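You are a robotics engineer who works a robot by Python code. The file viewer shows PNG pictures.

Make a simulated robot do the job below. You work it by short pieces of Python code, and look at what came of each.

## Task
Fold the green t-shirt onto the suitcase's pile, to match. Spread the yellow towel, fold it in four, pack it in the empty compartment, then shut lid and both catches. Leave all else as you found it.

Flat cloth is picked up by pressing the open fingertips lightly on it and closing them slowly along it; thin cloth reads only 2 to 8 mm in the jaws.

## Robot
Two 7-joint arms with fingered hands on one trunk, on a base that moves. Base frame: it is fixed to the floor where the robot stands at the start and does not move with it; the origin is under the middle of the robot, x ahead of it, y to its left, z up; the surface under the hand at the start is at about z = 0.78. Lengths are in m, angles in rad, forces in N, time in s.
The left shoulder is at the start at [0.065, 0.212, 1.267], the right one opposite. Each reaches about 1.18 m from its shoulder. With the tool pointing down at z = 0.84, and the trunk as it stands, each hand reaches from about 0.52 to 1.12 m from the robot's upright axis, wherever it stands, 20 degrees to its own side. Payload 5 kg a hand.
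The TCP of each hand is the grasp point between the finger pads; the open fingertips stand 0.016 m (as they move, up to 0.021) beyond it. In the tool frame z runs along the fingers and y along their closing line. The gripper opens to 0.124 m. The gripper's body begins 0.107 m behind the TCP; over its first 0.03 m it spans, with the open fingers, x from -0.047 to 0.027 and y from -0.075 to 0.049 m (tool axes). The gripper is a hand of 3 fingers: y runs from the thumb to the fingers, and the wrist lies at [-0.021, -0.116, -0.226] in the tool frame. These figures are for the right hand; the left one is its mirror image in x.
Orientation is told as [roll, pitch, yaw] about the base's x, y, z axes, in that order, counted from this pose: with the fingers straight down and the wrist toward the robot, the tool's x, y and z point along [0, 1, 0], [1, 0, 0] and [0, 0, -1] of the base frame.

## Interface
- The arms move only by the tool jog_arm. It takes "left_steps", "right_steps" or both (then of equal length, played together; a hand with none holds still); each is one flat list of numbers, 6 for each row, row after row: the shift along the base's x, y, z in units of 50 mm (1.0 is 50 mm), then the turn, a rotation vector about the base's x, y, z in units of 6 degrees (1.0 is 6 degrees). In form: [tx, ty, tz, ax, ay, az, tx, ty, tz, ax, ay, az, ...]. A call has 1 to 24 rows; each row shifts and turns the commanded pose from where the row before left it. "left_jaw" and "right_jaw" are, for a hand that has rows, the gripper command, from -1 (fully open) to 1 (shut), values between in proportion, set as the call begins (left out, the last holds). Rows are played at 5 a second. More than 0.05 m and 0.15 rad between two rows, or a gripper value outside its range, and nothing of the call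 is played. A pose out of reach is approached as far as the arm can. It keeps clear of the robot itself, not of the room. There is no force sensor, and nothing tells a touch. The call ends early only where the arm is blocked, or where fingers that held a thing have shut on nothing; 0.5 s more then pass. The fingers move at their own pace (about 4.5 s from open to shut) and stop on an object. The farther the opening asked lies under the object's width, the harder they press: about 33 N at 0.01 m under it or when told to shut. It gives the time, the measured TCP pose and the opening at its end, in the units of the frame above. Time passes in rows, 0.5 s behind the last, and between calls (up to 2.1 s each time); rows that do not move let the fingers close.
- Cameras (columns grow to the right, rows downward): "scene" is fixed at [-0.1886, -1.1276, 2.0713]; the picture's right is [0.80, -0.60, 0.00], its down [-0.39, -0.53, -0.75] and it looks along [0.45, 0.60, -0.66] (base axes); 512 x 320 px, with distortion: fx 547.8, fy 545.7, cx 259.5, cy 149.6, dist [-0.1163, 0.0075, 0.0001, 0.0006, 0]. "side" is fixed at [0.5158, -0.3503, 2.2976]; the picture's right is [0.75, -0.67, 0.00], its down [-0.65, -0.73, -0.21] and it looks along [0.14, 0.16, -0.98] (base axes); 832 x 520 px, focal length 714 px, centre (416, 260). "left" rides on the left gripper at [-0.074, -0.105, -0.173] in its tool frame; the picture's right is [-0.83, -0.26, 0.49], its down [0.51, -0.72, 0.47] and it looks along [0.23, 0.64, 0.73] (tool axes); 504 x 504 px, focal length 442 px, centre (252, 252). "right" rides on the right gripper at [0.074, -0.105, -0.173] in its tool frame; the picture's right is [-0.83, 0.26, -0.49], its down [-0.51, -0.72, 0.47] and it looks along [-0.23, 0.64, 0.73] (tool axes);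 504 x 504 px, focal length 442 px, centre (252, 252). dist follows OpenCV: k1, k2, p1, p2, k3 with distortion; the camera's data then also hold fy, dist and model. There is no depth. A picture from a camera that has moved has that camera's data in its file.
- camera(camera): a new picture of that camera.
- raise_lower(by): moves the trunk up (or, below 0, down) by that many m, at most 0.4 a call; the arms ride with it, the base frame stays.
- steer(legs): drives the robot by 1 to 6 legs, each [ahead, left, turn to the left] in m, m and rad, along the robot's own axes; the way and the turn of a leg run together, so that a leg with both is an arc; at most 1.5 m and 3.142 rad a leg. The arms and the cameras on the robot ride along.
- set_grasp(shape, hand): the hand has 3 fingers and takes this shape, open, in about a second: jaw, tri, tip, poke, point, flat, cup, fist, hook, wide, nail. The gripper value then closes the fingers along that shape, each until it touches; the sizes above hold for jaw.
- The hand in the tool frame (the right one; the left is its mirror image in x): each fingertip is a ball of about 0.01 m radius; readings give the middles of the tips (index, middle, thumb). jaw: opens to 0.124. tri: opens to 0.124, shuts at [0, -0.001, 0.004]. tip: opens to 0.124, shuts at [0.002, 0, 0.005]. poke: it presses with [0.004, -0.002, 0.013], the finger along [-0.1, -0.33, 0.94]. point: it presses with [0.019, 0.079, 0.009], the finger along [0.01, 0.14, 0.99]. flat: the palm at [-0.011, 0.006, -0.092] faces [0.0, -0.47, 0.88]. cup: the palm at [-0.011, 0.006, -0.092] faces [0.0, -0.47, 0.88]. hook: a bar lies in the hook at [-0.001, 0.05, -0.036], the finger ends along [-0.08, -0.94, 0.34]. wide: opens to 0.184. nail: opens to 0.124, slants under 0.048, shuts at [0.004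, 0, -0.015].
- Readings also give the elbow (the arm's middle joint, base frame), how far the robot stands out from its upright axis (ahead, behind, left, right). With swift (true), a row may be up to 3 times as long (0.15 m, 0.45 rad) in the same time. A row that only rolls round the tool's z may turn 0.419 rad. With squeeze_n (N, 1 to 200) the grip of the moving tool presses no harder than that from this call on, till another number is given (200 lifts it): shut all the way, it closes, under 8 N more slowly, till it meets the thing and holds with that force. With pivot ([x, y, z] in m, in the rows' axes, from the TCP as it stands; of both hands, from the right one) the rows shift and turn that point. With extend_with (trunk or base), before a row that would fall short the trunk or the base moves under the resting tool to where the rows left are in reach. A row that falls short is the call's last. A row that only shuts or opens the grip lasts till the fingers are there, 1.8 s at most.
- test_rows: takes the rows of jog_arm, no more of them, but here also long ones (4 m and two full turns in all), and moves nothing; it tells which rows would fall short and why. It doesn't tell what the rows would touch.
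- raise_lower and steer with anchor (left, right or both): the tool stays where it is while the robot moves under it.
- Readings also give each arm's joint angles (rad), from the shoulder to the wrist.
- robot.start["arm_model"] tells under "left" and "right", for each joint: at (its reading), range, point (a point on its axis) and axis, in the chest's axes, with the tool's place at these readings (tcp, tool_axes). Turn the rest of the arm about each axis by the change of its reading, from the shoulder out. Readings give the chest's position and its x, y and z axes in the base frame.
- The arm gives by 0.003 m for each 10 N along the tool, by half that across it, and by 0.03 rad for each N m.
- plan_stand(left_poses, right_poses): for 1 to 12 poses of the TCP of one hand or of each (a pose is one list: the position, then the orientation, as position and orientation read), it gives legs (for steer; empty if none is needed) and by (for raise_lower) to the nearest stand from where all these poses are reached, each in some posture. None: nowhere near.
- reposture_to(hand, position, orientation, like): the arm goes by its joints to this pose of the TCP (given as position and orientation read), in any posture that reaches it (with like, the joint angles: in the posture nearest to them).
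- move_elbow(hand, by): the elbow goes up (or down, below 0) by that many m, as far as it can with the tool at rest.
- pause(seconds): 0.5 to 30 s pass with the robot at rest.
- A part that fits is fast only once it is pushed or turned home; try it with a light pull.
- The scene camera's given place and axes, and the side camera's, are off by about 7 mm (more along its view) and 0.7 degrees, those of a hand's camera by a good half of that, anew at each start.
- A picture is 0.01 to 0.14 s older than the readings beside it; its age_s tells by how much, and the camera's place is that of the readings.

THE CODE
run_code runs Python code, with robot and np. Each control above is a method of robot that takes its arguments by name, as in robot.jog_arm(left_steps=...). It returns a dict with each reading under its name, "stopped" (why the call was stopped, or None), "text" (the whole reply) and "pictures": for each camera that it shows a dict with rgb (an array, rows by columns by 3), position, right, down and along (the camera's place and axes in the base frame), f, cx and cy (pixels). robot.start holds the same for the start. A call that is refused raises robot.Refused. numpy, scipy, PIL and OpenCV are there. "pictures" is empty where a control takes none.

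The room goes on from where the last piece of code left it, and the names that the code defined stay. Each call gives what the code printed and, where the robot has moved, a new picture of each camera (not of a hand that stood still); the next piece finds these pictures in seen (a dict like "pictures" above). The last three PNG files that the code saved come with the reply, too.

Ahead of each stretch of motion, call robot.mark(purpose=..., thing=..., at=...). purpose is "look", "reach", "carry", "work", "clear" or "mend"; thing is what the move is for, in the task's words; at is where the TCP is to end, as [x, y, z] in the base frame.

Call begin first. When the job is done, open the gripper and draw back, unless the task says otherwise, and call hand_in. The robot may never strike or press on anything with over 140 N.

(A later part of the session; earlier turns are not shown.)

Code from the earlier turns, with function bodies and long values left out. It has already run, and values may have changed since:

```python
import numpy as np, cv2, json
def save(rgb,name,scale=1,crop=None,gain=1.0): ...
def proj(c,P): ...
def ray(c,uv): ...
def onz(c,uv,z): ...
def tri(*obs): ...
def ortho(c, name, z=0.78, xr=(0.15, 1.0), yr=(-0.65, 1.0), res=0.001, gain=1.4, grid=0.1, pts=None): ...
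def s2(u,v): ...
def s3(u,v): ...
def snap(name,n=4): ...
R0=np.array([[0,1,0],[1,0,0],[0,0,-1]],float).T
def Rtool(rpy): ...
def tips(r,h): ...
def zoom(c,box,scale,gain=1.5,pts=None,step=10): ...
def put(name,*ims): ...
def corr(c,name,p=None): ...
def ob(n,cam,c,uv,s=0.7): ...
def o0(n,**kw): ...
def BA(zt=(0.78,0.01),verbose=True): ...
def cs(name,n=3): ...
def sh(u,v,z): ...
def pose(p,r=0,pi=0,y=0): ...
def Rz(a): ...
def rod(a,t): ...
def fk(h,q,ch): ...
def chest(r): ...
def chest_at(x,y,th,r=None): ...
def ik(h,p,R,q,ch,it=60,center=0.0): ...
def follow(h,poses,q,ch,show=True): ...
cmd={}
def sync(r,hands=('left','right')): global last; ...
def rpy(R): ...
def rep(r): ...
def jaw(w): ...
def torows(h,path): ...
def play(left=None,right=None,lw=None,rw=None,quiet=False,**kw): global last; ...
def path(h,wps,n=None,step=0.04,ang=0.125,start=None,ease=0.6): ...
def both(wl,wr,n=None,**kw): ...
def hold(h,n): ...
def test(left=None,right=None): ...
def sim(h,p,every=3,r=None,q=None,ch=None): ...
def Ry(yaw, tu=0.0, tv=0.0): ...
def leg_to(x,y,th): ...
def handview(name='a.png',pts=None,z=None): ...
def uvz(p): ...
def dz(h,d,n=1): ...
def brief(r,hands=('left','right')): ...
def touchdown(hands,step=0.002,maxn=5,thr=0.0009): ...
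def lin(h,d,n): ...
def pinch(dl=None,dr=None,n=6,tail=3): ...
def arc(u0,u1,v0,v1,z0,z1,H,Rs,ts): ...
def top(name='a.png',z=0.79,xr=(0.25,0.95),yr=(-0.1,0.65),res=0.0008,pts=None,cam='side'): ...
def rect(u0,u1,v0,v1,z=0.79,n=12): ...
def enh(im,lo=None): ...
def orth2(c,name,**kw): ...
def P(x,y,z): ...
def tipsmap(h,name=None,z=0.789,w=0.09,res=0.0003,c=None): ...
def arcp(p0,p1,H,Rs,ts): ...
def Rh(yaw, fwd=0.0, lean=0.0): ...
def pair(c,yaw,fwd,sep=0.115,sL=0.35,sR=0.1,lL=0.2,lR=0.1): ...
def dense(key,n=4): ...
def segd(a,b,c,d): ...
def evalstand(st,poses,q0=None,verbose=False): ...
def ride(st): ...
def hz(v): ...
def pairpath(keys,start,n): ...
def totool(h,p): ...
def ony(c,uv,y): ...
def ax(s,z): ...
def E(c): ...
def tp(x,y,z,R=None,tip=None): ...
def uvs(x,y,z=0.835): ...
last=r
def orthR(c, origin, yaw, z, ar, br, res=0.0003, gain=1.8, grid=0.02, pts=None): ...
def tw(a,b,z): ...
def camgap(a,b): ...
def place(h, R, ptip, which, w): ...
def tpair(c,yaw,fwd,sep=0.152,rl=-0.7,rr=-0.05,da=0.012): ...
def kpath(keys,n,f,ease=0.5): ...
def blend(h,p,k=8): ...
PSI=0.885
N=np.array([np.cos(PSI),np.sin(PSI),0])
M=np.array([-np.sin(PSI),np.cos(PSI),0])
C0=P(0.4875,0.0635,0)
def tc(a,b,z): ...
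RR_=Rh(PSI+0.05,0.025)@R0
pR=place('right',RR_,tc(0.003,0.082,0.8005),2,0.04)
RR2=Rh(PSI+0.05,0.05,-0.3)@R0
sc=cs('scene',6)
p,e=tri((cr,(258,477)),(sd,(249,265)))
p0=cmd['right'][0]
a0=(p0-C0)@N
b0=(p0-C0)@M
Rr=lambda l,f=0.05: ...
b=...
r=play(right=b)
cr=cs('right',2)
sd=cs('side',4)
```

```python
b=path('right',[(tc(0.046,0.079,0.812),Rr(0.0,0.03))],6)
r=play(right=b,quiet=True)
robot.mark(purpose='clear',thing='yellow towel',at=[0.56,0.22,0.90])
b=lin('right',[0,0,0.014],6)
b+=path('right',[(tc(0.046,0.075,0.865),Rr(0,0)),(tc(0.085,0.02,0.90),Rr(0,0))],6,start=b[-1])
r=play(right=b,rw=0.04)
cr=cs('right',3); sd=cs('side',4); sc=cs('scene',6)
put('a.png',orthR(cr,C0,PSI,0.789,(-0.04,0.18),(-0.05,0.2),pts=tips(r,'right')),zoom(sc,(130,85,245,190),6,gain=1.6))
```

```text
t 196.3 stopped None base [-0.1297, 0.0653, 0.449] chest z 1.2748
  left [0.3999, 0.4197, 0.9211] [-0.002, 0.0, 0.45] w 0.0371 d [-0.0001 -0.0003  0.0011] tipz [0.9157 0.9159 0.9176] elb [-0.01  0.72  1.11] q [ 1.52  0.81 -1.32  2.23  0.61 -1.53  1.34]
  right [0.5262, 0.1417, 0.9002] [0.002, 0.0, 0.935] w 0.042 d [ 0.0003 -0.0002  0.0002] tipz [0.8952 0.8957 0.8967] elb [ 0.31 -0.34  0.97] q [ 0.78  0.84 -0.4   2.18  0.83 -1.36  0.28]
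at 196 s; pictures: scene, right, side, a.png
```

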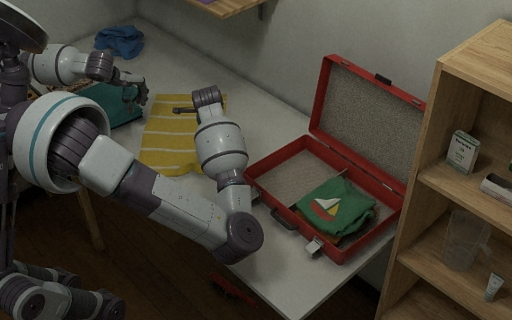

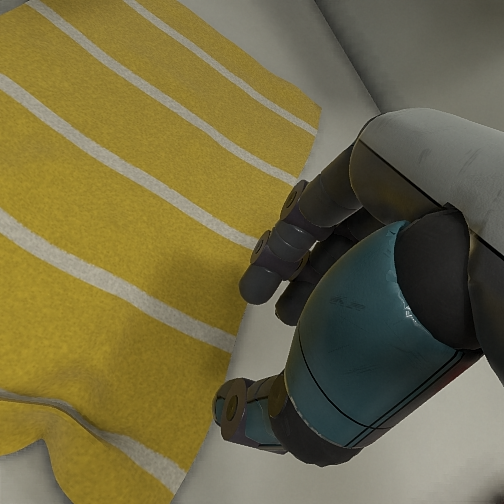

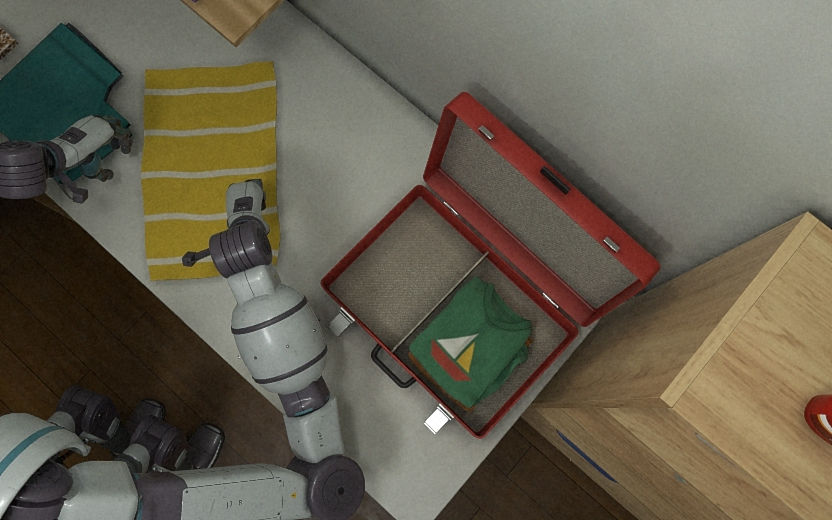

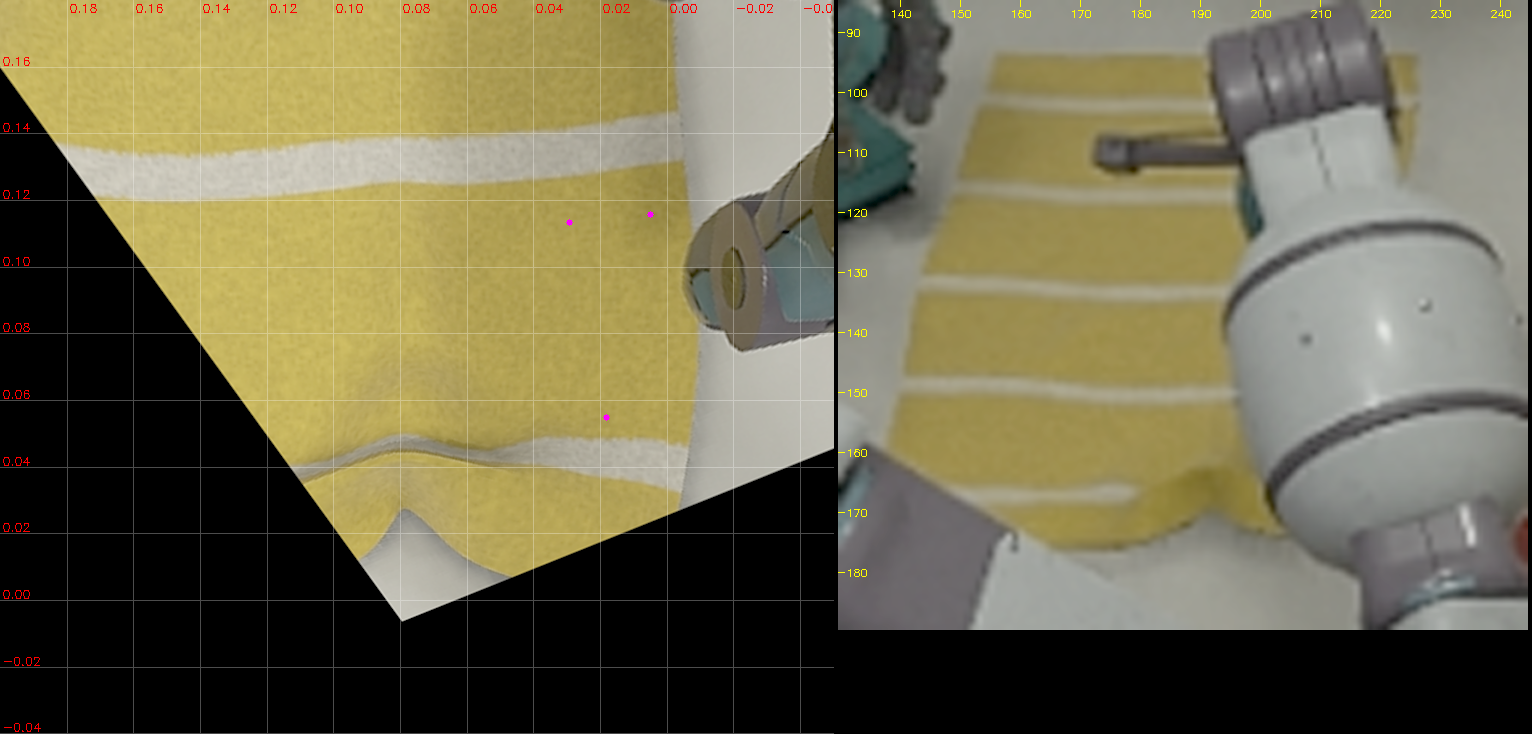

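```python
robot.mark(purpose='work',thing='yellow towel',at=tc(-0.02,0.08,0.805).tolist())
Rs=Rh(PSI,-0.12,0)@R0
f=lambda a,b,z:(place('right',Rs,tc(a,b,z),0,0.04),Rs)
b=path('right',[f(0.075,0.088,0.835),f(0.058,0.091,0.7995)],7)
b+=path('right',[f(0.004,0.091,0.799)],6,start=b[-1])
b+=[f(-0.002,0.091,0.812),f(0.0,0.088,0.84)]
sim('right',b); r=play(right=b,quiet=True); brief(r,['right'])
sd=cs('side',3); cl=cs('left',2)
FL=onz(sd,(146,69.5),0.788); FR=onz(sd,(274,62),0.788); print(FL,FR,(FL-C0)@N,(FL-C0)@M,(FR-C0)@N,(FR-C0)@M)
put('a.png',orthR(cs('right',2),C0,PSI,0.789,(-0.04,0.14),(-0.05,0.2)),orthR(sd,C0,PSI,0.789,(-0.05,0.55),(-0.05,0.35),res=0.0008,grid=0.05))
```

```text
right maxerr 0.0002 minmarg 0.11 min elbow z 0.94 end q [ 0.56  0.93 -0.42  2.4   0.71 -1.4   0.46] elb [ 0.25 -0.4   0.98]
r cmdz 0.8485 d [ 0.3 -0.2 -0.4] ori [-0. -2.  2.] tips [5.  4.5 3.5]
[0.5736 0.6216 0.788 ] [0.8025 0.4412 0.788 ] 0.48638144054764026 0.2868129844592414 0.49181076053808065 -0.004562479129320477
at 200 s; pictures: scene, right, side, a.png
```

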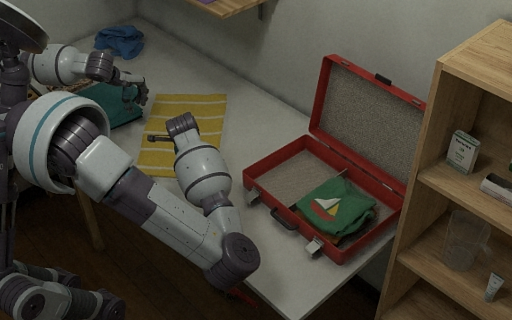

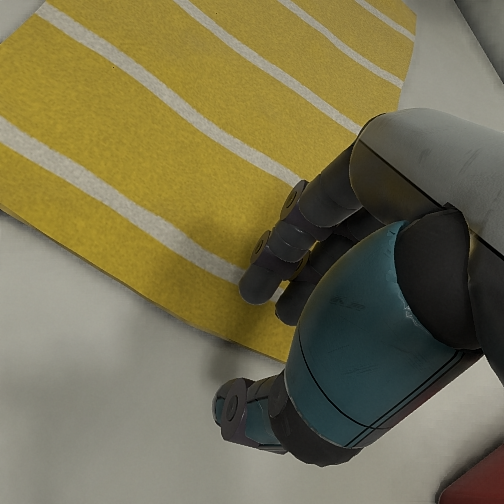

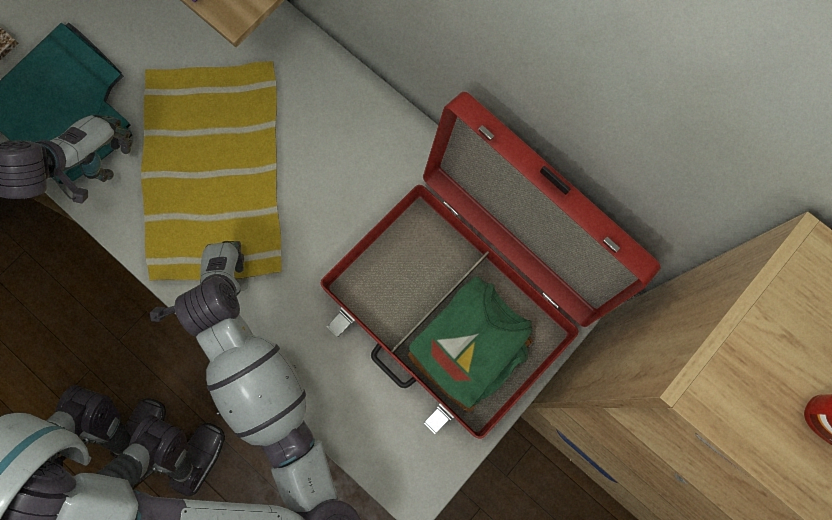

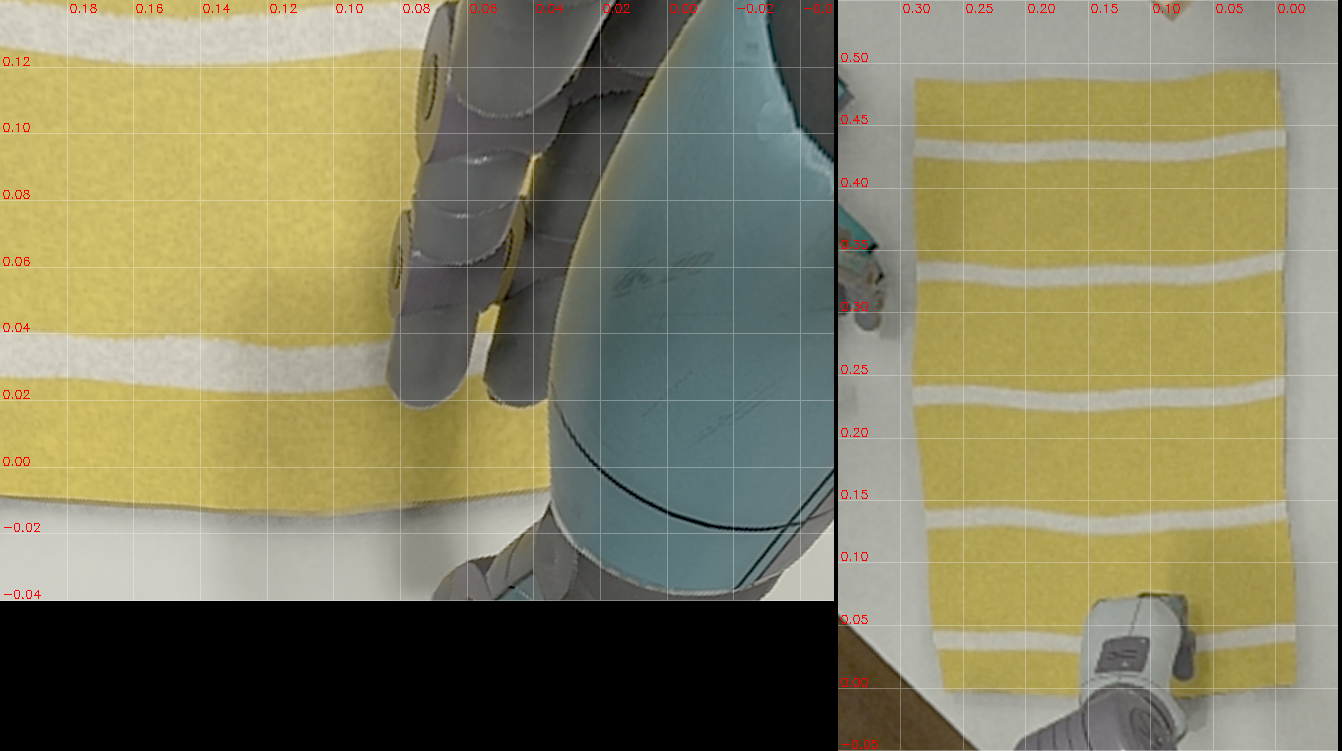

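```python
def Rt(yaw,tilt=0.0,td=PSI): # hand at yaw, fingertips tipped by tilt toward direction td
    return rod(np.array([np.sin(td),-np.cos(td),0]),tilt)@Rz(yaw)@R0
ts=np.linspace(0,1,17)
def F1(d):
    a0,a1=(0.035,0.475) if d=='NF' else (0.455,0.015); sg=-1 if d=='NF' else 1
    bl=(0.243,0.262)[::1 if d=='NF' else -1]; br=(0.008,0.021)[::1 if d=='NF' else -1]
    return list(zip(arcp(tc(a0,bl[0],.8),tc(a1,bl[1],.815),0.13,lambda s:Rt(PSI-0.15,sg*0.35*s),ts),arcp(tc(a0,br[0],.8),tc(a1,br[1],.815),0.13,lambda s:Rt(PSI+0.15,sg*0.35*s),ts)))
def F2(d):
    aa=(0.465,0.27) if d=='NF' else (0.22,0.025); Y=PSI-np.pi/2
    return list(zip(arcp(tc(aa[0],0.255,.8),tc(aa[0],0.01,.82),0.085,lambda s:Rt(Y-0.2,-0.35*s,Y),ts),arcp(tc(aa[1],0.255,.8),tc(aa[1],0.01,.82),0.085,lambda s:Rt(Y+0.35,-0.35*s,Y),ts)))
def link(seqs):
    out=[(cmd['left'],cmd['right'])]
    for s in seqs:
        out+=list(zip(path('left',[s[0][0]],24,start=out[-1][0]),path('right',[s[0][1]],24,start=out[-1][1])))[::2]+s
    return out
st=last['robot x, y, heading']
for d in('NF','FN'):
    print(d,'F1',evalstand(st,link([F1(d)])),camgap(*zip(*F1(d))).min(),'F1+F2',evalstand(st,link([F1(d),F2(d)])),camgap(*zip(*F2(d))).min())
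evalstand(st,link([F1('NF'),F2('NF')]),None,True)
```

```text
NF F1 (np.float64(0.004), np.float64(0.03), np.float64(0.97), np.float64(0.3)) 0.085 F1+F2 (np.float64(0.2572), np.float64(0.03), np.float64(0.97), np.float64(0.03)) 0.075
FN F1 (np.float64(0.0001), np.float64(0.03), np.float64(0.93), np.float64(0.31)) 0.085 F1+F2 (np.float64(0.0002), np.float64(0.03), np.float64(0.79), np.float64(0.24)) 0.075
l [0.4  0.42 0.92] e0.000 [ 1.52  0.81 -1.32  2.23  0.61 -1.53  1.33] elb [-0.01  0.72  1.11] wr [0.29 0.39 1.15]
r [0.41 0.09 0.85] e0.000 [ 0.56  0.93 -0.42  2.4   0.71 -1.4   0.46] elb [ 0.25 -0.4   0.98] wr [0.37 0.01 1.09]
l [0.38 0.38 0.89] e0.000 [ 1.47  0.74 -1.37  2.26  0.52 -1.64  1.46] elb [0.01 0.7  1.08] wr [0.27 0.34 1.12]
r [0.43 0.09 0.84] e0.000 [ 0.55  0.94 -0.41  2.35  0.73 -1.32  0.39] elb [ 0.25 -0.41  0.98] wr [0.39 0.   1.07]
l [0.35 0.3  0.84] e0.000 [ 1.36  0.58 -1.46  2.28  0.35 -1.84  1.68] elb [0.05 0.64 1.02] wr [0.24 0.25 1.06]
r [0.47 0.09 0.82] e0.000 [ 0.55  0.95 -0.41  2.23  0.79 -1.17  0.25] elb [ 0.25 -0.41  0.98] wr [ 0.43 -0.01  1.05]
l [0.32 0.25 0.8 ] e0.000 [ 1.29  0.47 -1.53  2.26  0.26 -1.96  1.81] elb [0.06 0.6  0.98] wr [0.22 0.19 1.03]
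r [0.5 0.1 0.8] e0.000 [ 0.57  0.95 -0.41  2.15  0.84 -1.08  0.14] elb [ 0.26 -0.4   0.98] wr [ 0.46 -0.01  1.03]
l [0.34 0.27 0.87] e0.000 [ 1.47  0.5  -1.49  2.3   0.49 -1.96  1.85] elb [0.09 0.63 1.05] wr [0.25 0.22 1.1 ]
r [0.53 0.13 0.87] e0.000 [ 0.77  0.9  -0.44  2.14  0.92 -1.27  0.16] elb [ 0.3  -0.37  0.99] wr [0.49 0.02 1.1 ]
l [0.43 0.39 0.93] e0.000 [ 1.57  0.65 -1.3   2.11  0.76 -1.75  1.59] elb [0.06 0.68 1.11] wr [0.35 0.35 1.17]
r [0.61 0.24 0.93] e0.000 [ 1.18  0.63 -0.6   1.82  0.93 -1.53  0.13] elb [ 0.4  -0.21  0.99] wr [0.59 0.15 1.17]
l [0.53 0.52 0.92] e0.000 [ 1.61  0.65 -1.24  1.67  0.93 -1.53  1.23] elb [0.07 0.69 1.13] wr [0.47 0.51 1.17]
r [0.71 0.37 0.92] e0.000 [ 1.46  0.32 -0.74  1.2   0.88 -1.51 -0.04] elb [ 0.45 -0.03  1.05] wr [0.71 0.31 1.17]
l [0.58 0.59 0.84] e0.000 [ 1.59  0.56 -1.24  1.29  0.98 -1.35  1.  ] elb [0.1  0.66 1.11] wr [0.54 0.6  1.09]
r [0.77 0.44 0.84] e0.000 [ 1.68  0.01 -0.78  0.38  0.87 -1.25 -0.34] elb [0.43 0.13 1.14] wr [0.78 0.39 1.09]
l [0.59 0.6  0.81] e0.000 [ 1.55  0.57 -1.25  1.27  1.02 -1.21  0.75] elb [0.09 0.66 1.09] wr [0.53 0.61 1.06]
r [0.73 0.44 0.81] e0.040 [ 1.75 -0.14 -0.87  0.06  0.91 -1.12 -0.23] elb [0.4  0.19 1.17] wr [0.76 0.42 1.06]
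l [0.59 0.59 0.81] e0.000 [ 1.52  0.61 -1.21  1.24  1.31 -1.   -0.07] elb [0.07 0.67 1.09] wr [0.51 0.65 1.04]
r [0.6  0.44 0.81] e0.144 [ 1.73 -0.3  -1.49  0.06  1.08 -1.24  0.63] elb [0.34 0.25 1.15] wr [0.65 0.54 1.03]
l [0.58 0.59 0.8 ] e0.000 [ 1.5   0.56 -1.14  1.1   1.62 -1.08 -0.88] elb [0.08 0.65 1.07] wr [0.52 0.68 1.03]
r [0.49 0.43 0.8 ] e0.205 [ 1.67 -0.37 -1.47  0.06  0.87 -1.48  1.26] elb [0.31 0.27 1.13] wr [0.59 0.58 0.99]
l [0.59 0.58 0.83] e0.000 [ 1.54  0.54 -1.13  1.08  1.66 -1.16 -0.99] elb [0.1  0.65 1.09] wr [0.54 0.68 1.06]
r [0.47 0.43 0.83] e0.224 [ 1.71 -0.37 -1.45  0.06  0.87 -1.59  1.34] elb [0.31 0.27 1.14] wr [0.6  0.58 1.02]
l [0.64 0.54 0.88] e0.000 [ 1.66  0.4  -1.19  0.97  1.6  -1.25 -0.89] elb [0.16 0.61 1.13] wr [0.61 0.62 1.12]
r [0.52 0.39 0.88] e0.217 [ 1.79 -0.37 -1.57  0.06  1.01 -1.66  1.3 ] elb [0.32 0.28 1.18] wr [0.62 0.59 1.09]
l [0.72 0.48 0.89] e0.000 [ 1.78  0.08 -1.25  0.51  1.56 -1.32 -0.96] elb [0.26 0.49 1.17] wr [0.7  0.54 1.14]
r [0.59 0.33 0.89] e0.228 [ 1.84 -0.37 -2.54  0.06  1.94 -1.63  1.29] elb [0.33 0.26 1.16] wr [0.63 0.58 1.1 ]
l [0.77 0.44 0.85] e0.044 [ 1.78 -0.09 -1.32  0.31  1.54 -1.3  -0.98] elb [0.29 0.42 1.17] wr [0.73 0.47 1.1 ]
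r [0.64 0.28 0.85] e0.255 [ 1.78 -0.37 -2.54  0.06  1.87 -1.57  1.34] elb [0.32 0.26 1.14] wr [0.62 0.58 1.06]
at 200 s; pictures: none, as the robot has not moved
```

```python
def F1(t1=0.35):
    return list(zip(arcp(tc(0.458,0.262,.8),tc(0.02,0.243,.815),0.13,lambda s:Rt(PSI-0.3*s,t1*s),ts),arcp(tc(0.464,0.021,.8),tc(0.02,0.008,.815),0.13,lambda s:Rt(PSI+0.1*s,t1*s),ts)))
print(evalstand(st,link([F1()]),None,True))
print(evalstand(st,link([F1(),F2('FN')])[-30:],{'left':[1.3,0.5,-1.5,2.4,0.2,-1.6,1.5],'right':[0.4,0.9,-0.4,2.3,0.6,-1,0.3]},True))
```

```text
l [0.4  0.42 0.92] e0.000 [ 1.52  0.81 -1.32  2.23  0.61 -1.53  1.33] elb [-0.01  0.72  1.11] wr [0.29 0.39 1.15]
r [0.41 0.09 0.85] e0.000 [ 0.56  0.93 -0.42  2.4   0.71 -1.4   0.46] elb [ 0.25 -0.4   0.98] wr [0.37 0.01 1.09]
l [0.44 0.46 0.89] e0.000 [ 1.5   0.78 -1.32  2.09  0.58 -1.5   1.35] elb [-0.    0.71  1.1 ] wr [0.33 0.41 1.12]
r [0.49 0.17 0.84] e0.000 [ 0.77  0.75 -0.53  2.17  0.68 -1.42  0.37] elb [ 0.3  -0.31  0.94] wr [0.45 0.08 1.07]
l [0.52 0.53 0.84] e0.000 [ 1.49  0.69 -1.32  1.78  0.54 -1.42  1.38] elb [0.03 0.69 1.08] wr [0.42 0.47 1.06]
r [0.65 0.32 0.82] e0.000 [ 1.09  0.45 -0.64  1.61  0.63 -1.29  0.19] elb [ 0.37 -0.14  0.94] wr [0.6  0.23 1.05]
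l [0.57 0.58 0.8 ] e0.000 [ 1.49  0.6  -1.31  1.53  0.52 -1.37  1.4 ] elb [0.07 0.66 1.07] wr [0.48 0.5  1.03]
r [0.76 0.43 0.8 ] e0.000 [ 1.32  0.23 -0.68  1.07  0.64 -1.08  0.01] elb [ 0.41 -0.01  0.99] wr [0.7  0.32 1.03]
l [0.55 0.55 0.87] e0.000 [ 1.54  0.63 -1.29  1.69  0.54 -1.49  1.42] elb [0.06 0.68 1.09] wr [0.46 0.48 1.1 ]
r [0.74 0.41 0.87] e0.000 [ 1.31  0.3  -0.65  1.27  0.66 -1.2   0.07] elb [ 0.42 -0.04  0.99] wr [0.68 0.3  1.1 ]
l [0.47 0.44 0.93] e0.000 [ 1.55  0.65 -1.34  2.08  0.44 -1.75  1.55] elb [0.06 0.68 1.1 ] wr [0.35 0.35 1.14]
r [0.66 0.29 0.93] e0.000 [ 1.1   0.55 -0.54  1.8   0.71 -1.28  0.17] elb [ 0.38 -0.18  0.96] wr [0.58 0.17 1.14]
l [0.37 0.31 0.92] e0.000 [ 1.75  0.49 -1.76  2.34  0.38 -1.97  1.92] elb [0.14 0.65 1.15] wr [0.23 0.21 1.11]
r [0.55 0.16 0.92] e0.000 [ 0.68  0.84 -0.32  2.2   0.77 -1.07  0.21] elb [ 0.28 -0.36  0.96] wr [0.47 0.01 1.11]
l [0.31 0.24 0.84] e0.000 [ 1.96  0.1  -2.25  2.32  0.53 -1.98  2.47] elb [0.26 0.51 1.22] wr [0.16 0.14 1.02]
r [0.5  0.09 0.84] e0.000 [ 0.23  0.95 -0.15  2.27  0.71 -0.71  0.15] elb [ 0.18 -0.45  0.98] wr [ 0.41 -0.07  1.01]
(np.float64(0.0002), np.float64(0.03), np.float64(0.92), np.float64(0.28))
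l [0.31 0.23 0.82] e0.000 [ 0.9   0.38 -1.39  2.29 -0.5  -1.97  1.27] elb [-0.03  0.51  0.86] wr [0.16 0.13 0.99]
r [0.49 0.08 0.82] e0.000 [ 0.23  1.01 -0.23  2.23  0.63 -0.61  0.24] elb [ 0.19 -0.46  1.  ] wr [ 0.4  -0.08  0.99]
l [0.34 0.27 0.81] e0.000 [ 1.    0.57 -1.33  2.33 -0.19 -1.63  1.13] elb [-0.05  0.59  0.92] wr [0.18 0.22 1.  ]
r [0.45 0.12 0.81] e0.000 [ 0.23  0.68 -0.23  2.36  0.25 -1.02  0.47] elb [ 0.12 -0.38  0.89] wr [ 0.33 -0.01  1.  ]
l [0.39 0.34 0.8 ] e0.000 [ 1.3   0.82 -1.36  2.15  0.58 -0.93  0.53] elb [-0.05  0.7   1.05] wr [0.27 0.4  1.02]
r [0.37 0.19 0.8 ] e0.000 [ 0.28  0.18 -0.47  2.39 -0.45 -1.61  0.74] elb [ 0.02 -0.17  0.79] wr [0.23 0.15 1.01]
l [0.43 0.39 0.8 ] e0.000 [ 1.56  0.81 -1.52  1.85  1.39 -0.77 -0.33] elb [-0.01  0.72  1.11] wr [0.36 0.49 1.03]
r [0.31 0.24 0.8 ] e0.000 [ 0.3  -0.09 -0.6   2.27 -0.83 -1.88  0.93] elb [-0.03 -0.05  0.79] wr [0.19 0.25 1.02]
l [0.45 0.38 0.85] e0.000 [ 1.63  0.77 -1.5   1.84  1.46 -0.87 -0.33] elb [0.02 0.71 1.14] wr [0.39 0.48 1.08]
r [0.32 0.23 0.85] e0.000 [ 0.37 -0.16 -0.54  2.33 -0.85 -1.98  0.81] elb [-0.01 -0.01  0.8 ] wr [0.21 0.25 1.08]
l [0.51 0.33 0.89] e0.000 [ 1.74  0.57 -1.51  1.71  1.48 -1.03 -0.23] elb [0.11 0.67 1.16] wr [0.47 0.42 1.13]
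r [0.38 0.18 0.89] e0.000 [ 0.46 -0.31 -0.22  2.39 -0.76 -1.98  0.5 ] elb [0.   0.06 0.81] wr [0.29 0.18 1.13]
l [0.58 0.27 0.89] e0.000 [ 1.79  0.31 -1.54  1.43  1.51 -1.15 -0.23] elb [0.2  0.58 1.17] wr [0.57 0.34 1.13]
r [0.45 0.12 0.89] e0.000 [ 0.62 -0.37  0.15  2.33 -0.6  -1.98  0.27] elb [0.06 0.11 0.83] wr [0.39 0.1  1.13]
l [0.62 0.24 0.84] e0.000 [ 1.76  0.14 -1.58  1.19  1.51 -1.17 -0.29] elb [0.25 0.52 1.15] wr [0.62 0.29 1.09]
r [0.49 0.09 0.84] e0.000 [ 0.65 -0.33  0.32  2.21 -0.45 -1.92  0.25] elb [0.08 0.09 0.83] wr [0.44 0.06 1.08]
(np.float64(0.0002), np.float64(0.03), np.float64(0.79), np.float64(0.25))
at 200 s; pictures: none, as the robot has not moved
```

```python
RL=Rh(PSI+0.55,0.02)@R0; RR_=Rh(PSI,0.02)@R0
pL=place('left',RL,tc(0.481,0.259,0.812),0,0.032); pR=place('right',RR_,tc(0.490,0.031,0.812),0,0.032)
a,b=both([(pL+[-0.02,-0.03,0.05],Rh(PSI+0.35)@R0),(pL,RL)],[(tc(0.25,0.02,0.89),RR_),(pR+[0,0,0.035]-0.02*N,RR_),(pR,RR_)],n=16)
def F1(p0,p1,t1=0.3):
    return (arcp(p0,tc(0.047,0.226,.814),0.125,lambda s:Rt(PSI+0.55-1.1*s,0.02+t1*s),ts),arcp(p1,tc(0.046,0.008,.814),0.125,lambda s:Rt(PSI,0.02+t1*s),ts))
fa,fb=F1(pL,pR)
print(camgap(a,b).min(),camgap(fa,fb).min(),evalstand(st,list(zip(a+fa,b+fb))))
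t=robot.test_rows(left_steps=torows('left',a[1::3]+fa),right_steps=torows('right',b[1::3]+fb))['text']; print(t)
if t.startswith('every row'):
    robot.mark(purpose='reach',thing='yellow towel',at=pR.tolist())
    r=play(a,b,lw=0.032,rw=0.032)
    put('a.png',orthR(cs('left',2),C0,PSI,0.788,(0.38,0.53),(0.17,0.33),pts=tips(r,'left')),orthR(cs('right',2),C0,PSI,0.788,(0.38,0.53),(-0.04,0.12),pts=tips(r,'right')))
```

```text
0.023 0.018 (np.float64(0.0002), np.float64(0.08), np.float64(0.95), np.float64(0.21))
every row is in reach
left fingertips at the last pose, as now bent (base frame): [[0.373, 0.244, 0.817], [0.366, 0.267, 0.821], [0.315, 0.235, 0.803]]
right fingertips at the last pose, as now bent (base frame): [[0.522, 0.131, 0.818], [0.541, 0.117, 0.82], [0.492, 0.082, 0.802]]
t 204.3 stopped None base [-0.1297, 0.0653, 0.449] chest z 1.2759
  left [0.5805, 0.5757, 0.8174] [-0.002, -0.019, 1.431] w 0.0311 d [0.0002 0.0002 0.0009] tipz [0.8127 0.8128 0.8136] elb [0.13 0.61 1.06] q [ 1.5   0.43 -1.27  1.37  0.47 -1.73  1.81]
  right [0.7629, 0.4373, 0.816] [0.002, -0.019, 0.887] w 0.0333 d [-0.0009 -0.0002 -0.0005] tipz [0.8109 0.8118 0.8124] elb [0.41 0.   1.  ] q [ 1.33  0.21 -0.66  1.05  0.64 -1.07  0.  ]
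at 204 s; pictures: scene, right, left, side, a.png
```

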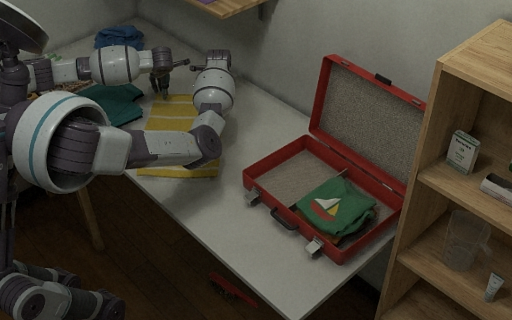

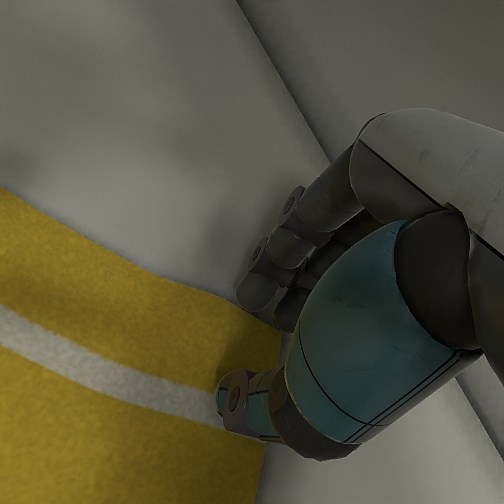

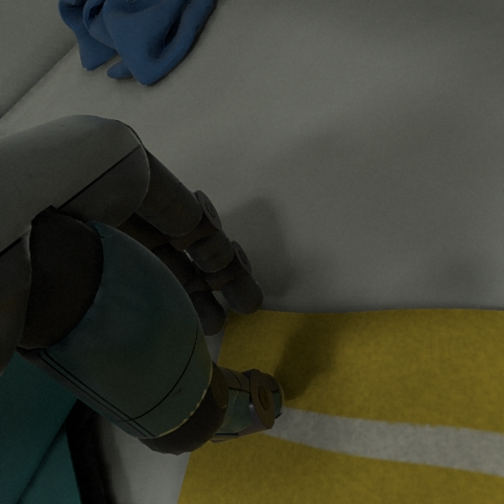

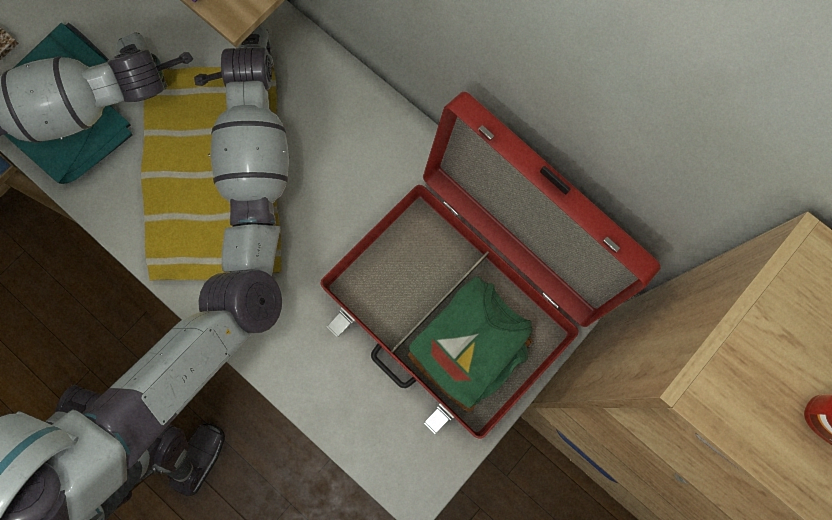

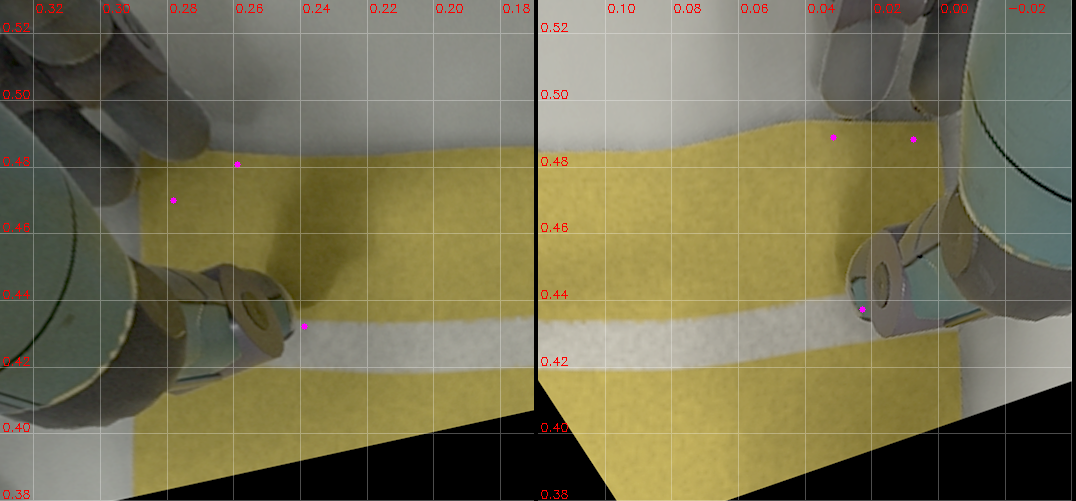

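```python
RR_=Rh(PSI+0.1,0.02)@R0
r=play(path('left',[(P(pL[0],pL[1],0.8035),RL)],3),path('right',[(P(pR[0],pR[1],0.8025)+0.002*M,RR_)],3),quiet=True); brief(r)
r=touchdown(['left','right'],step=0.002,maxn=4,thr=0.0016); print(tips(r,'left')[:,2],tips(r,'right')[:,2])
robot.mark(purpose='work',thing='yellow towel',at=tc(0.046,0.008,.814).tolist())
a=lin('left',-0.012*hz(RL[:,1]),6); b=lin('right',-0.013*hz(RR_[:,1]),6); a+=[a[-1]]*3; b+=[b[-1]]*3
ts=np.linspace(0,1,23)[1:]
fa=arcp(a[-1][0],tc(0.047,0.226,.816),0.125,lambda s:Rt(PSI+0.55-1.1*min(1,1.3*s),0.02+0.3*s),ts); fb=arcp(b[-1][0],tc(0.046,0.008,.816),0.125,lambda s:Rt(PSI+0.1-0.2*s,0.02+0.3*s),ts)
print(camgap(a+fa,b+fb).min())
r=play(a+fa[:4],b+fb[:4],lw=0,rw=0)
```

```text
l cmdz 0.8035 d [ 0.3 -0.6  1.4] ori [-1. -2. -4.] tips [5.2 5.1 3.3] | r cmdz 0.8025 d [-0.4 -0.7  0.3] ori [-2. -1. -3.] tips [5.6 4.6 3.1]
l cmdz 0.8015 d [ 0.3 -0.7  1.6] ori [-1. -3. -4.] tips [5.2 5.1 3.1] | r cmdz 0.8005 d [-0.5 -0.9  0.9] ori [-2. -1. -3.] tips [5.6 4.6 3.1]
l cmdz 0.7995 d [-0.3 -1.   2.3] ori [-1. -3. -4.] tips [3.4 3.8 1.4] | r cmdz 0.7985 d [-0.7 -0.4  2.9] ori [-3. -1. -4.] tips [4.7 5.1 2.8]
left touch at 0.7995 0.0009 0.0062
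right touch at 0.7985 0.0026 0.0018
[0.7988 0.7984 0.8   ] [0.7971 0.7968 0.7981]
0.024
t 210.2 stopped stopped in row 13 (left hand): the held thing left the tool; the commanded pose is now the measured one base [-0.1297, 0.0653, 0.449] chest z 1.2759
  left [0.5605, 0.5385, 0.8677] [-0.014, -0.04, 1.328] w 0.0003 d [ 0.0006  0.0003 -0.0007] tipz [0.8645 0.8636 0.8698] elb [0.12 0.63 1.07] q [ 1.52  0.48 -1.26  1.57  0.48 -1.81  1.79]
  right [0.7361, 0.4029, 0.866] [-0.007, -0.038, 0.972] w 0.0 d [ 0.0004  0.0007 -0.0015] tipz [0.8606 0.8611 0.8619] elb [ 0.41 -0.05  0.99] q [ 1.3   0.32 -0.66  1.28  0.72 -1.17 -0.02]
time_s: 210.2
left_position: [0.5605, 0.5385, 0.8677]
left_orientation: [-0.014, -0.04, 1.328]
left_gripper_width: 0.0003
left_shape: jaw
left_fingertips: [[-0.0102, 0.0034, 0.0035], [0.017, 0.0059, 0.0041], [0.0018, 0.0015, -0.0021]]
left_joint angles: [1.524, 0.48, -1.265, 1.571, 0.476, -1.81, 1.787]
left_elbow: [0.115, 0.63, 1.0741]
right_position: [0.7361, 0.4029, 0.866]
right_orientation: [-0.007, -0.038, 0.972]
right_gripper_width: 0.0
right_shape: jaw
right_fingertips: [[0.0092, 0.0066, 0.0056], [-0.0152, 0.0064, 0.0053], [-0.0014, -0.0097, 0.0037]]
right_joint angles: [1.295, 0.319, -0
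at 210 s; pictures: scene, right, left, side
```

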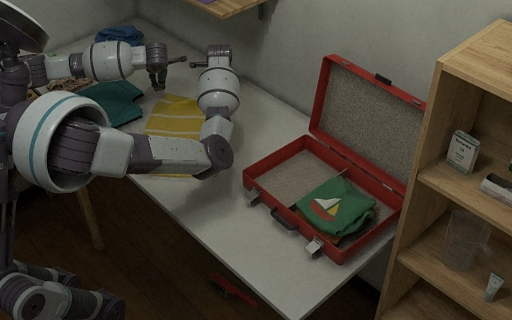

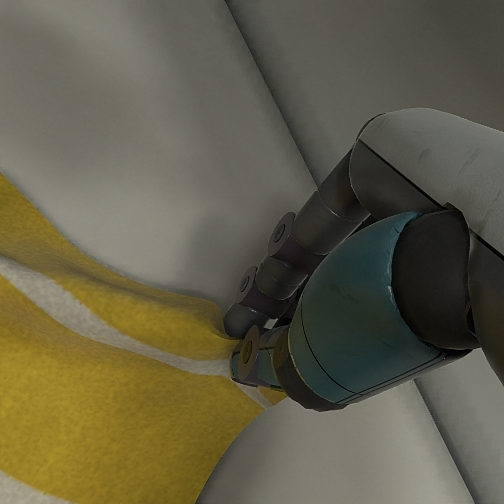

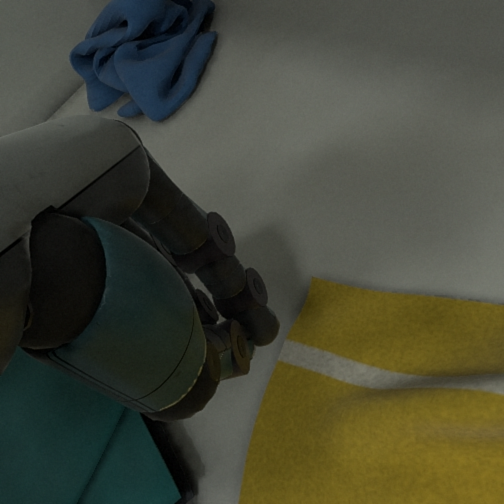

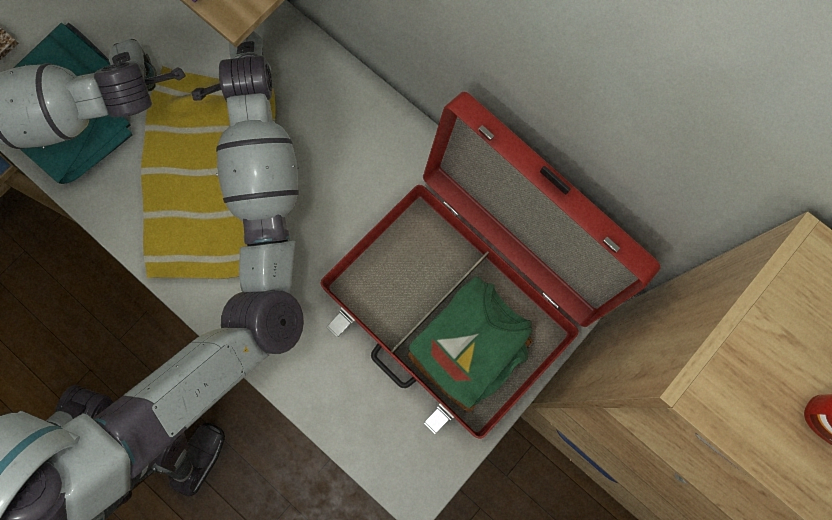

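```python
cl=cs('left',3); cK=onz(cl,(314,277),0.788); e1=hz(onz(cl,(420,290),0.788)-cK); e2=hz(onz(cl,(280,350),0.788)-cK)
print(cK,(cK-C0)@N,(cK-C0)@M,np.arctan2(-e1[1],-e1[0]),np.arctan2(-e2[1],-e2[0]))
robot.mark(purpose='mend',thing='yellow towel',at=cK.tolist())
yl=np.arctan2(-e2[1],-e2[0])+0.6; RL=Rh(yl,0.03)@R0
pL=place('left',RL,P(*(cK+0.008*e2+0.028*e1)[:2],0.801),0,0.046)
a=path('left',[(pL+[0,0,0.04],RL),(pL+[0,0,0.012],RL),(pL,RL)],10); print(yl,camgap(a,hold('right',len(a)))); sim('left',a)
```

```text
[0.6072 0.6013 0.788 ] 0.49200103730633576 0.24793201945015747 2.194300504476948 0.5132025728647991
1.113202572864799 [0.026 0.026 0.028 0.029 0.031 0.032 0.037 0.043 0.048 0.052]
left maxerr 0.0002 minmarg 0.22 min elbow z 1.06 end q [ 1.5   0.47 -1.32  1.44  0.45 -1.55  1.62] elb [0.12 0.62 1.06]
at 210 s; pictures: none, as the robot has not moved
```

```python
r=play(left=a,lw=0.046,quiet=True); brief(r,['left'])
r=play(left=dz('left',-0.006,2),quiet=True); brief(r,['left']); print(r['left_fingertips'],tips(r,'left')[:,2])
put('a.png',orthR(cs('left',2),C0,PSI,0.788,(0.38,0.53),(0.14,0.30),pts=tips(r,'left')))
```

```text
l cmdz 0.8050 d [ 0.1 -0.6  0.4] ori [3. 1. 2.] tips [4.8 5.1 3.2]
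l cmdz 0.7990 d [ 0.  -0.5  4.3] ori [ 0. -0.  4.] tips [4.8 5.1 3.2]
[[-0.0081, 0.0328, 0.0048], [0.0161, 0.0332, 0.0051], [0.0005, -0.0341, 0.0032]] [0.7995 0.7992 0.7991]
at 214 s; pictures: scene, left, side, a.png
```

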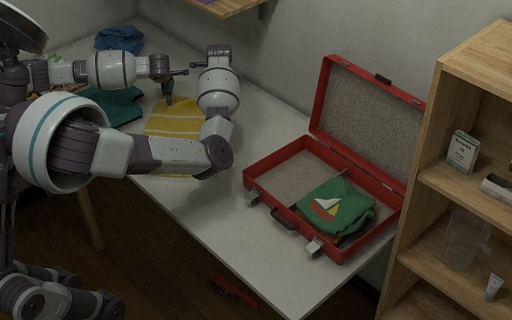

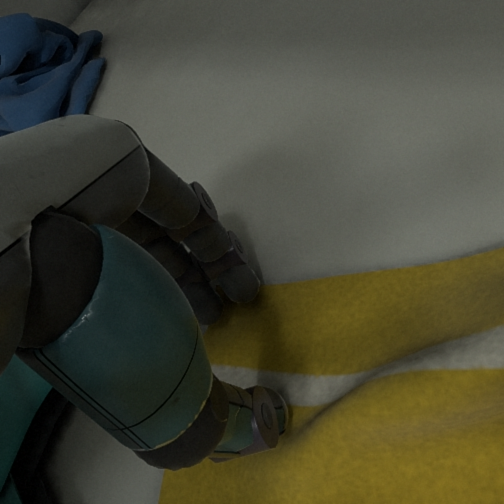

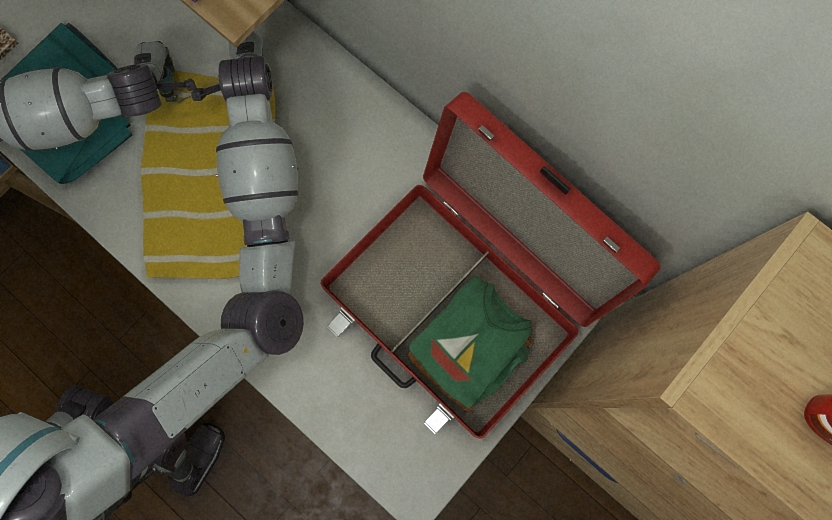

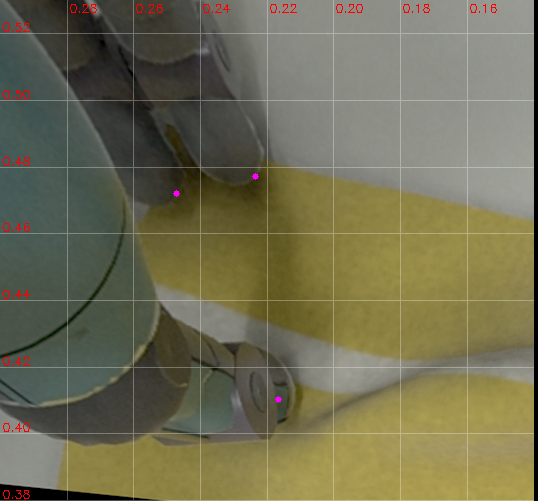

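```python
a=lin('left',-0.014*hz(RL[:,1]),8); a+=[a[-1]]*3
pr=cmd['right'][0]; print((pr-C0)@N,(pr-C0)@M)
a+=path('left',[(tc(0.418,0.243,0.867),Rh(PSI+0.45,0.04)@R0)],6,start=a[-1]); print(camgap(a,hold('right',len(a))))
r=play(left=a,lw=0); print(r['left_fingertips'])
```

```text
0.42010251670196974 0.022543191004629832
[0.055 0.054 0.052 0.051 0.05  0.049 0.049 0.048 0.048 0.048 0.048 0.043 0.036 0.029 0.026 0.026 0.027]
t 217.9 stopped None base [-0.1297, 0.0653, 0.449] chest z 1.2765
  left [0.5642, 0.5404, 0.8672] [0.0, -0.042, 1.333] w 0.0 d [ 0.     -0.0005  0.0002] tipz [0.8612 0.8627 0.8625] elb [0.12 0.63 1.08] q [ 1.52  0.47 -1.26  1.54  0.48 -1.82  1.78]
  right [0.7356, 0.4026, 0.8667] [-0.007, -0.038, 0.972] w 0.0 d [-0.0005 -0.0003  0.0007] tipz [0.8613 0.8618 0.8626] elb [ 0.41 -0.05  0.99] q [ 1.3   0.32 -0.66  1.28  0.72 -1.17 -0.02]
[[-0.0088, 0.0058, 0.0062], [0.0148, 0.0031, 0.0046], [-0.0002, -0.016, 0.004]]
at 218 s; pictures: scene, left, side
```

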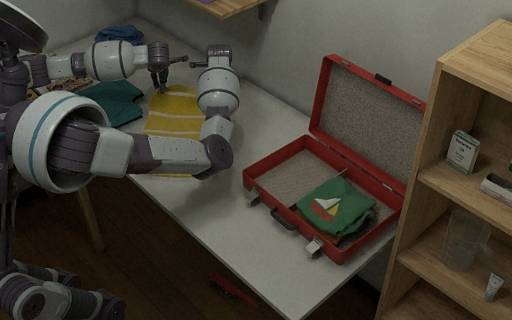

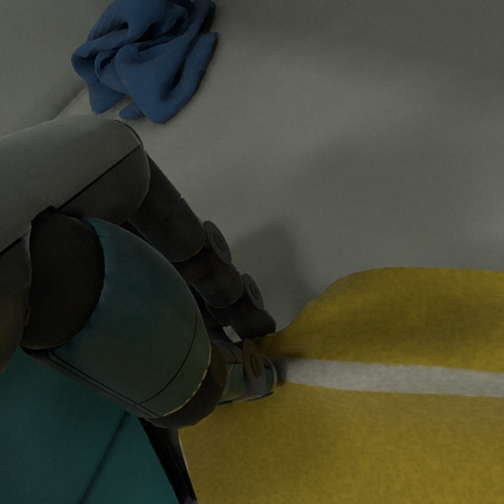

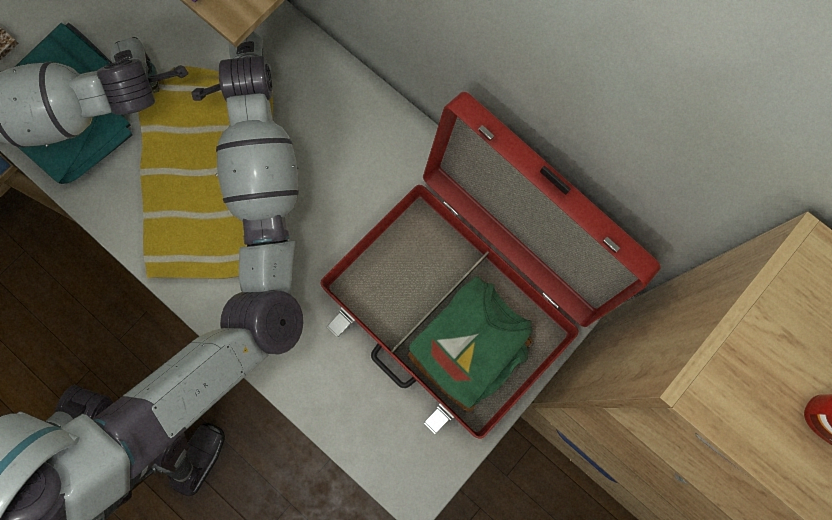

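```python
sd=cs('side',3); q=onz(sd,(146,276.5),0.788); print((q-C0)@N,(q-C0)@M)
ts=np.linspace(0.18,1,19)[1:]
fa=arcp(tc(0.445,0.245,0.80),tc(0.070,0.224,.818),0.125,lambda s:Rt(PSI+0.55-1.1*min(1,1.3*s),0.02+0.3*s),ts)
fb=arcp(tc(0.452,0.023,0.80),tc(0.052,0.012,.818),0.125,lambda s:Rt(PSI+0.1-0.2*s,0.02+0.3*s),ts)
print(camgap(fa,fb).min(),evalstand(st,list(zip(fa,fb))))
r=play(fa,fb)
sd=cs('side',4)
put('a.png',orthR(cs('left',2),C0,PSI,0.792,(-0.04,0.28),(-0.04,0.32),res=0.0006),orthR(cs('right',2),C0,PSI,0.792,(-0.04,0.28),(-0.04,0.32),res=0.0006),orthR(sd,C0,PSI,0.792,(-0.04,0.28),(-0.04,0.32),res=0.0006))
```

```text
0.00507977259346769 0.2724728865305832
0.024 (np.float64(0.0), np.float64(0.18), np.float64(0.94), np.float64(0.23))
t 222.4 stopped None base [-0.1297, 0.0653, 0.449] chest z 1.2759
  left [0.3579, 0.2585, 0.818] [0.168, -0.267, 0.316] w 0.0 d [-0.0006 -0.001   0.    ] tipz [0.8128 0.8158 0.8107] elb [0.09 0.62 1.02] q [ 1.42  0.48 -1.74  2.27 -0.01 -1.81  1.53]
  right [0.5105, 0.1104, 0.8182] [0.033, -0.321, 0.777] w 0.0 d [-0.0006 -0.0009  0.0002] tipz [0.8159 0.8147 0.811 ] elb [ 0.17 -0.41  0.94] q [ 0.3   0.82 -0.22  2.24  0.48 -0.84  0.39]
at 222 s; pictures: scene, right, left, side, a.png
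```

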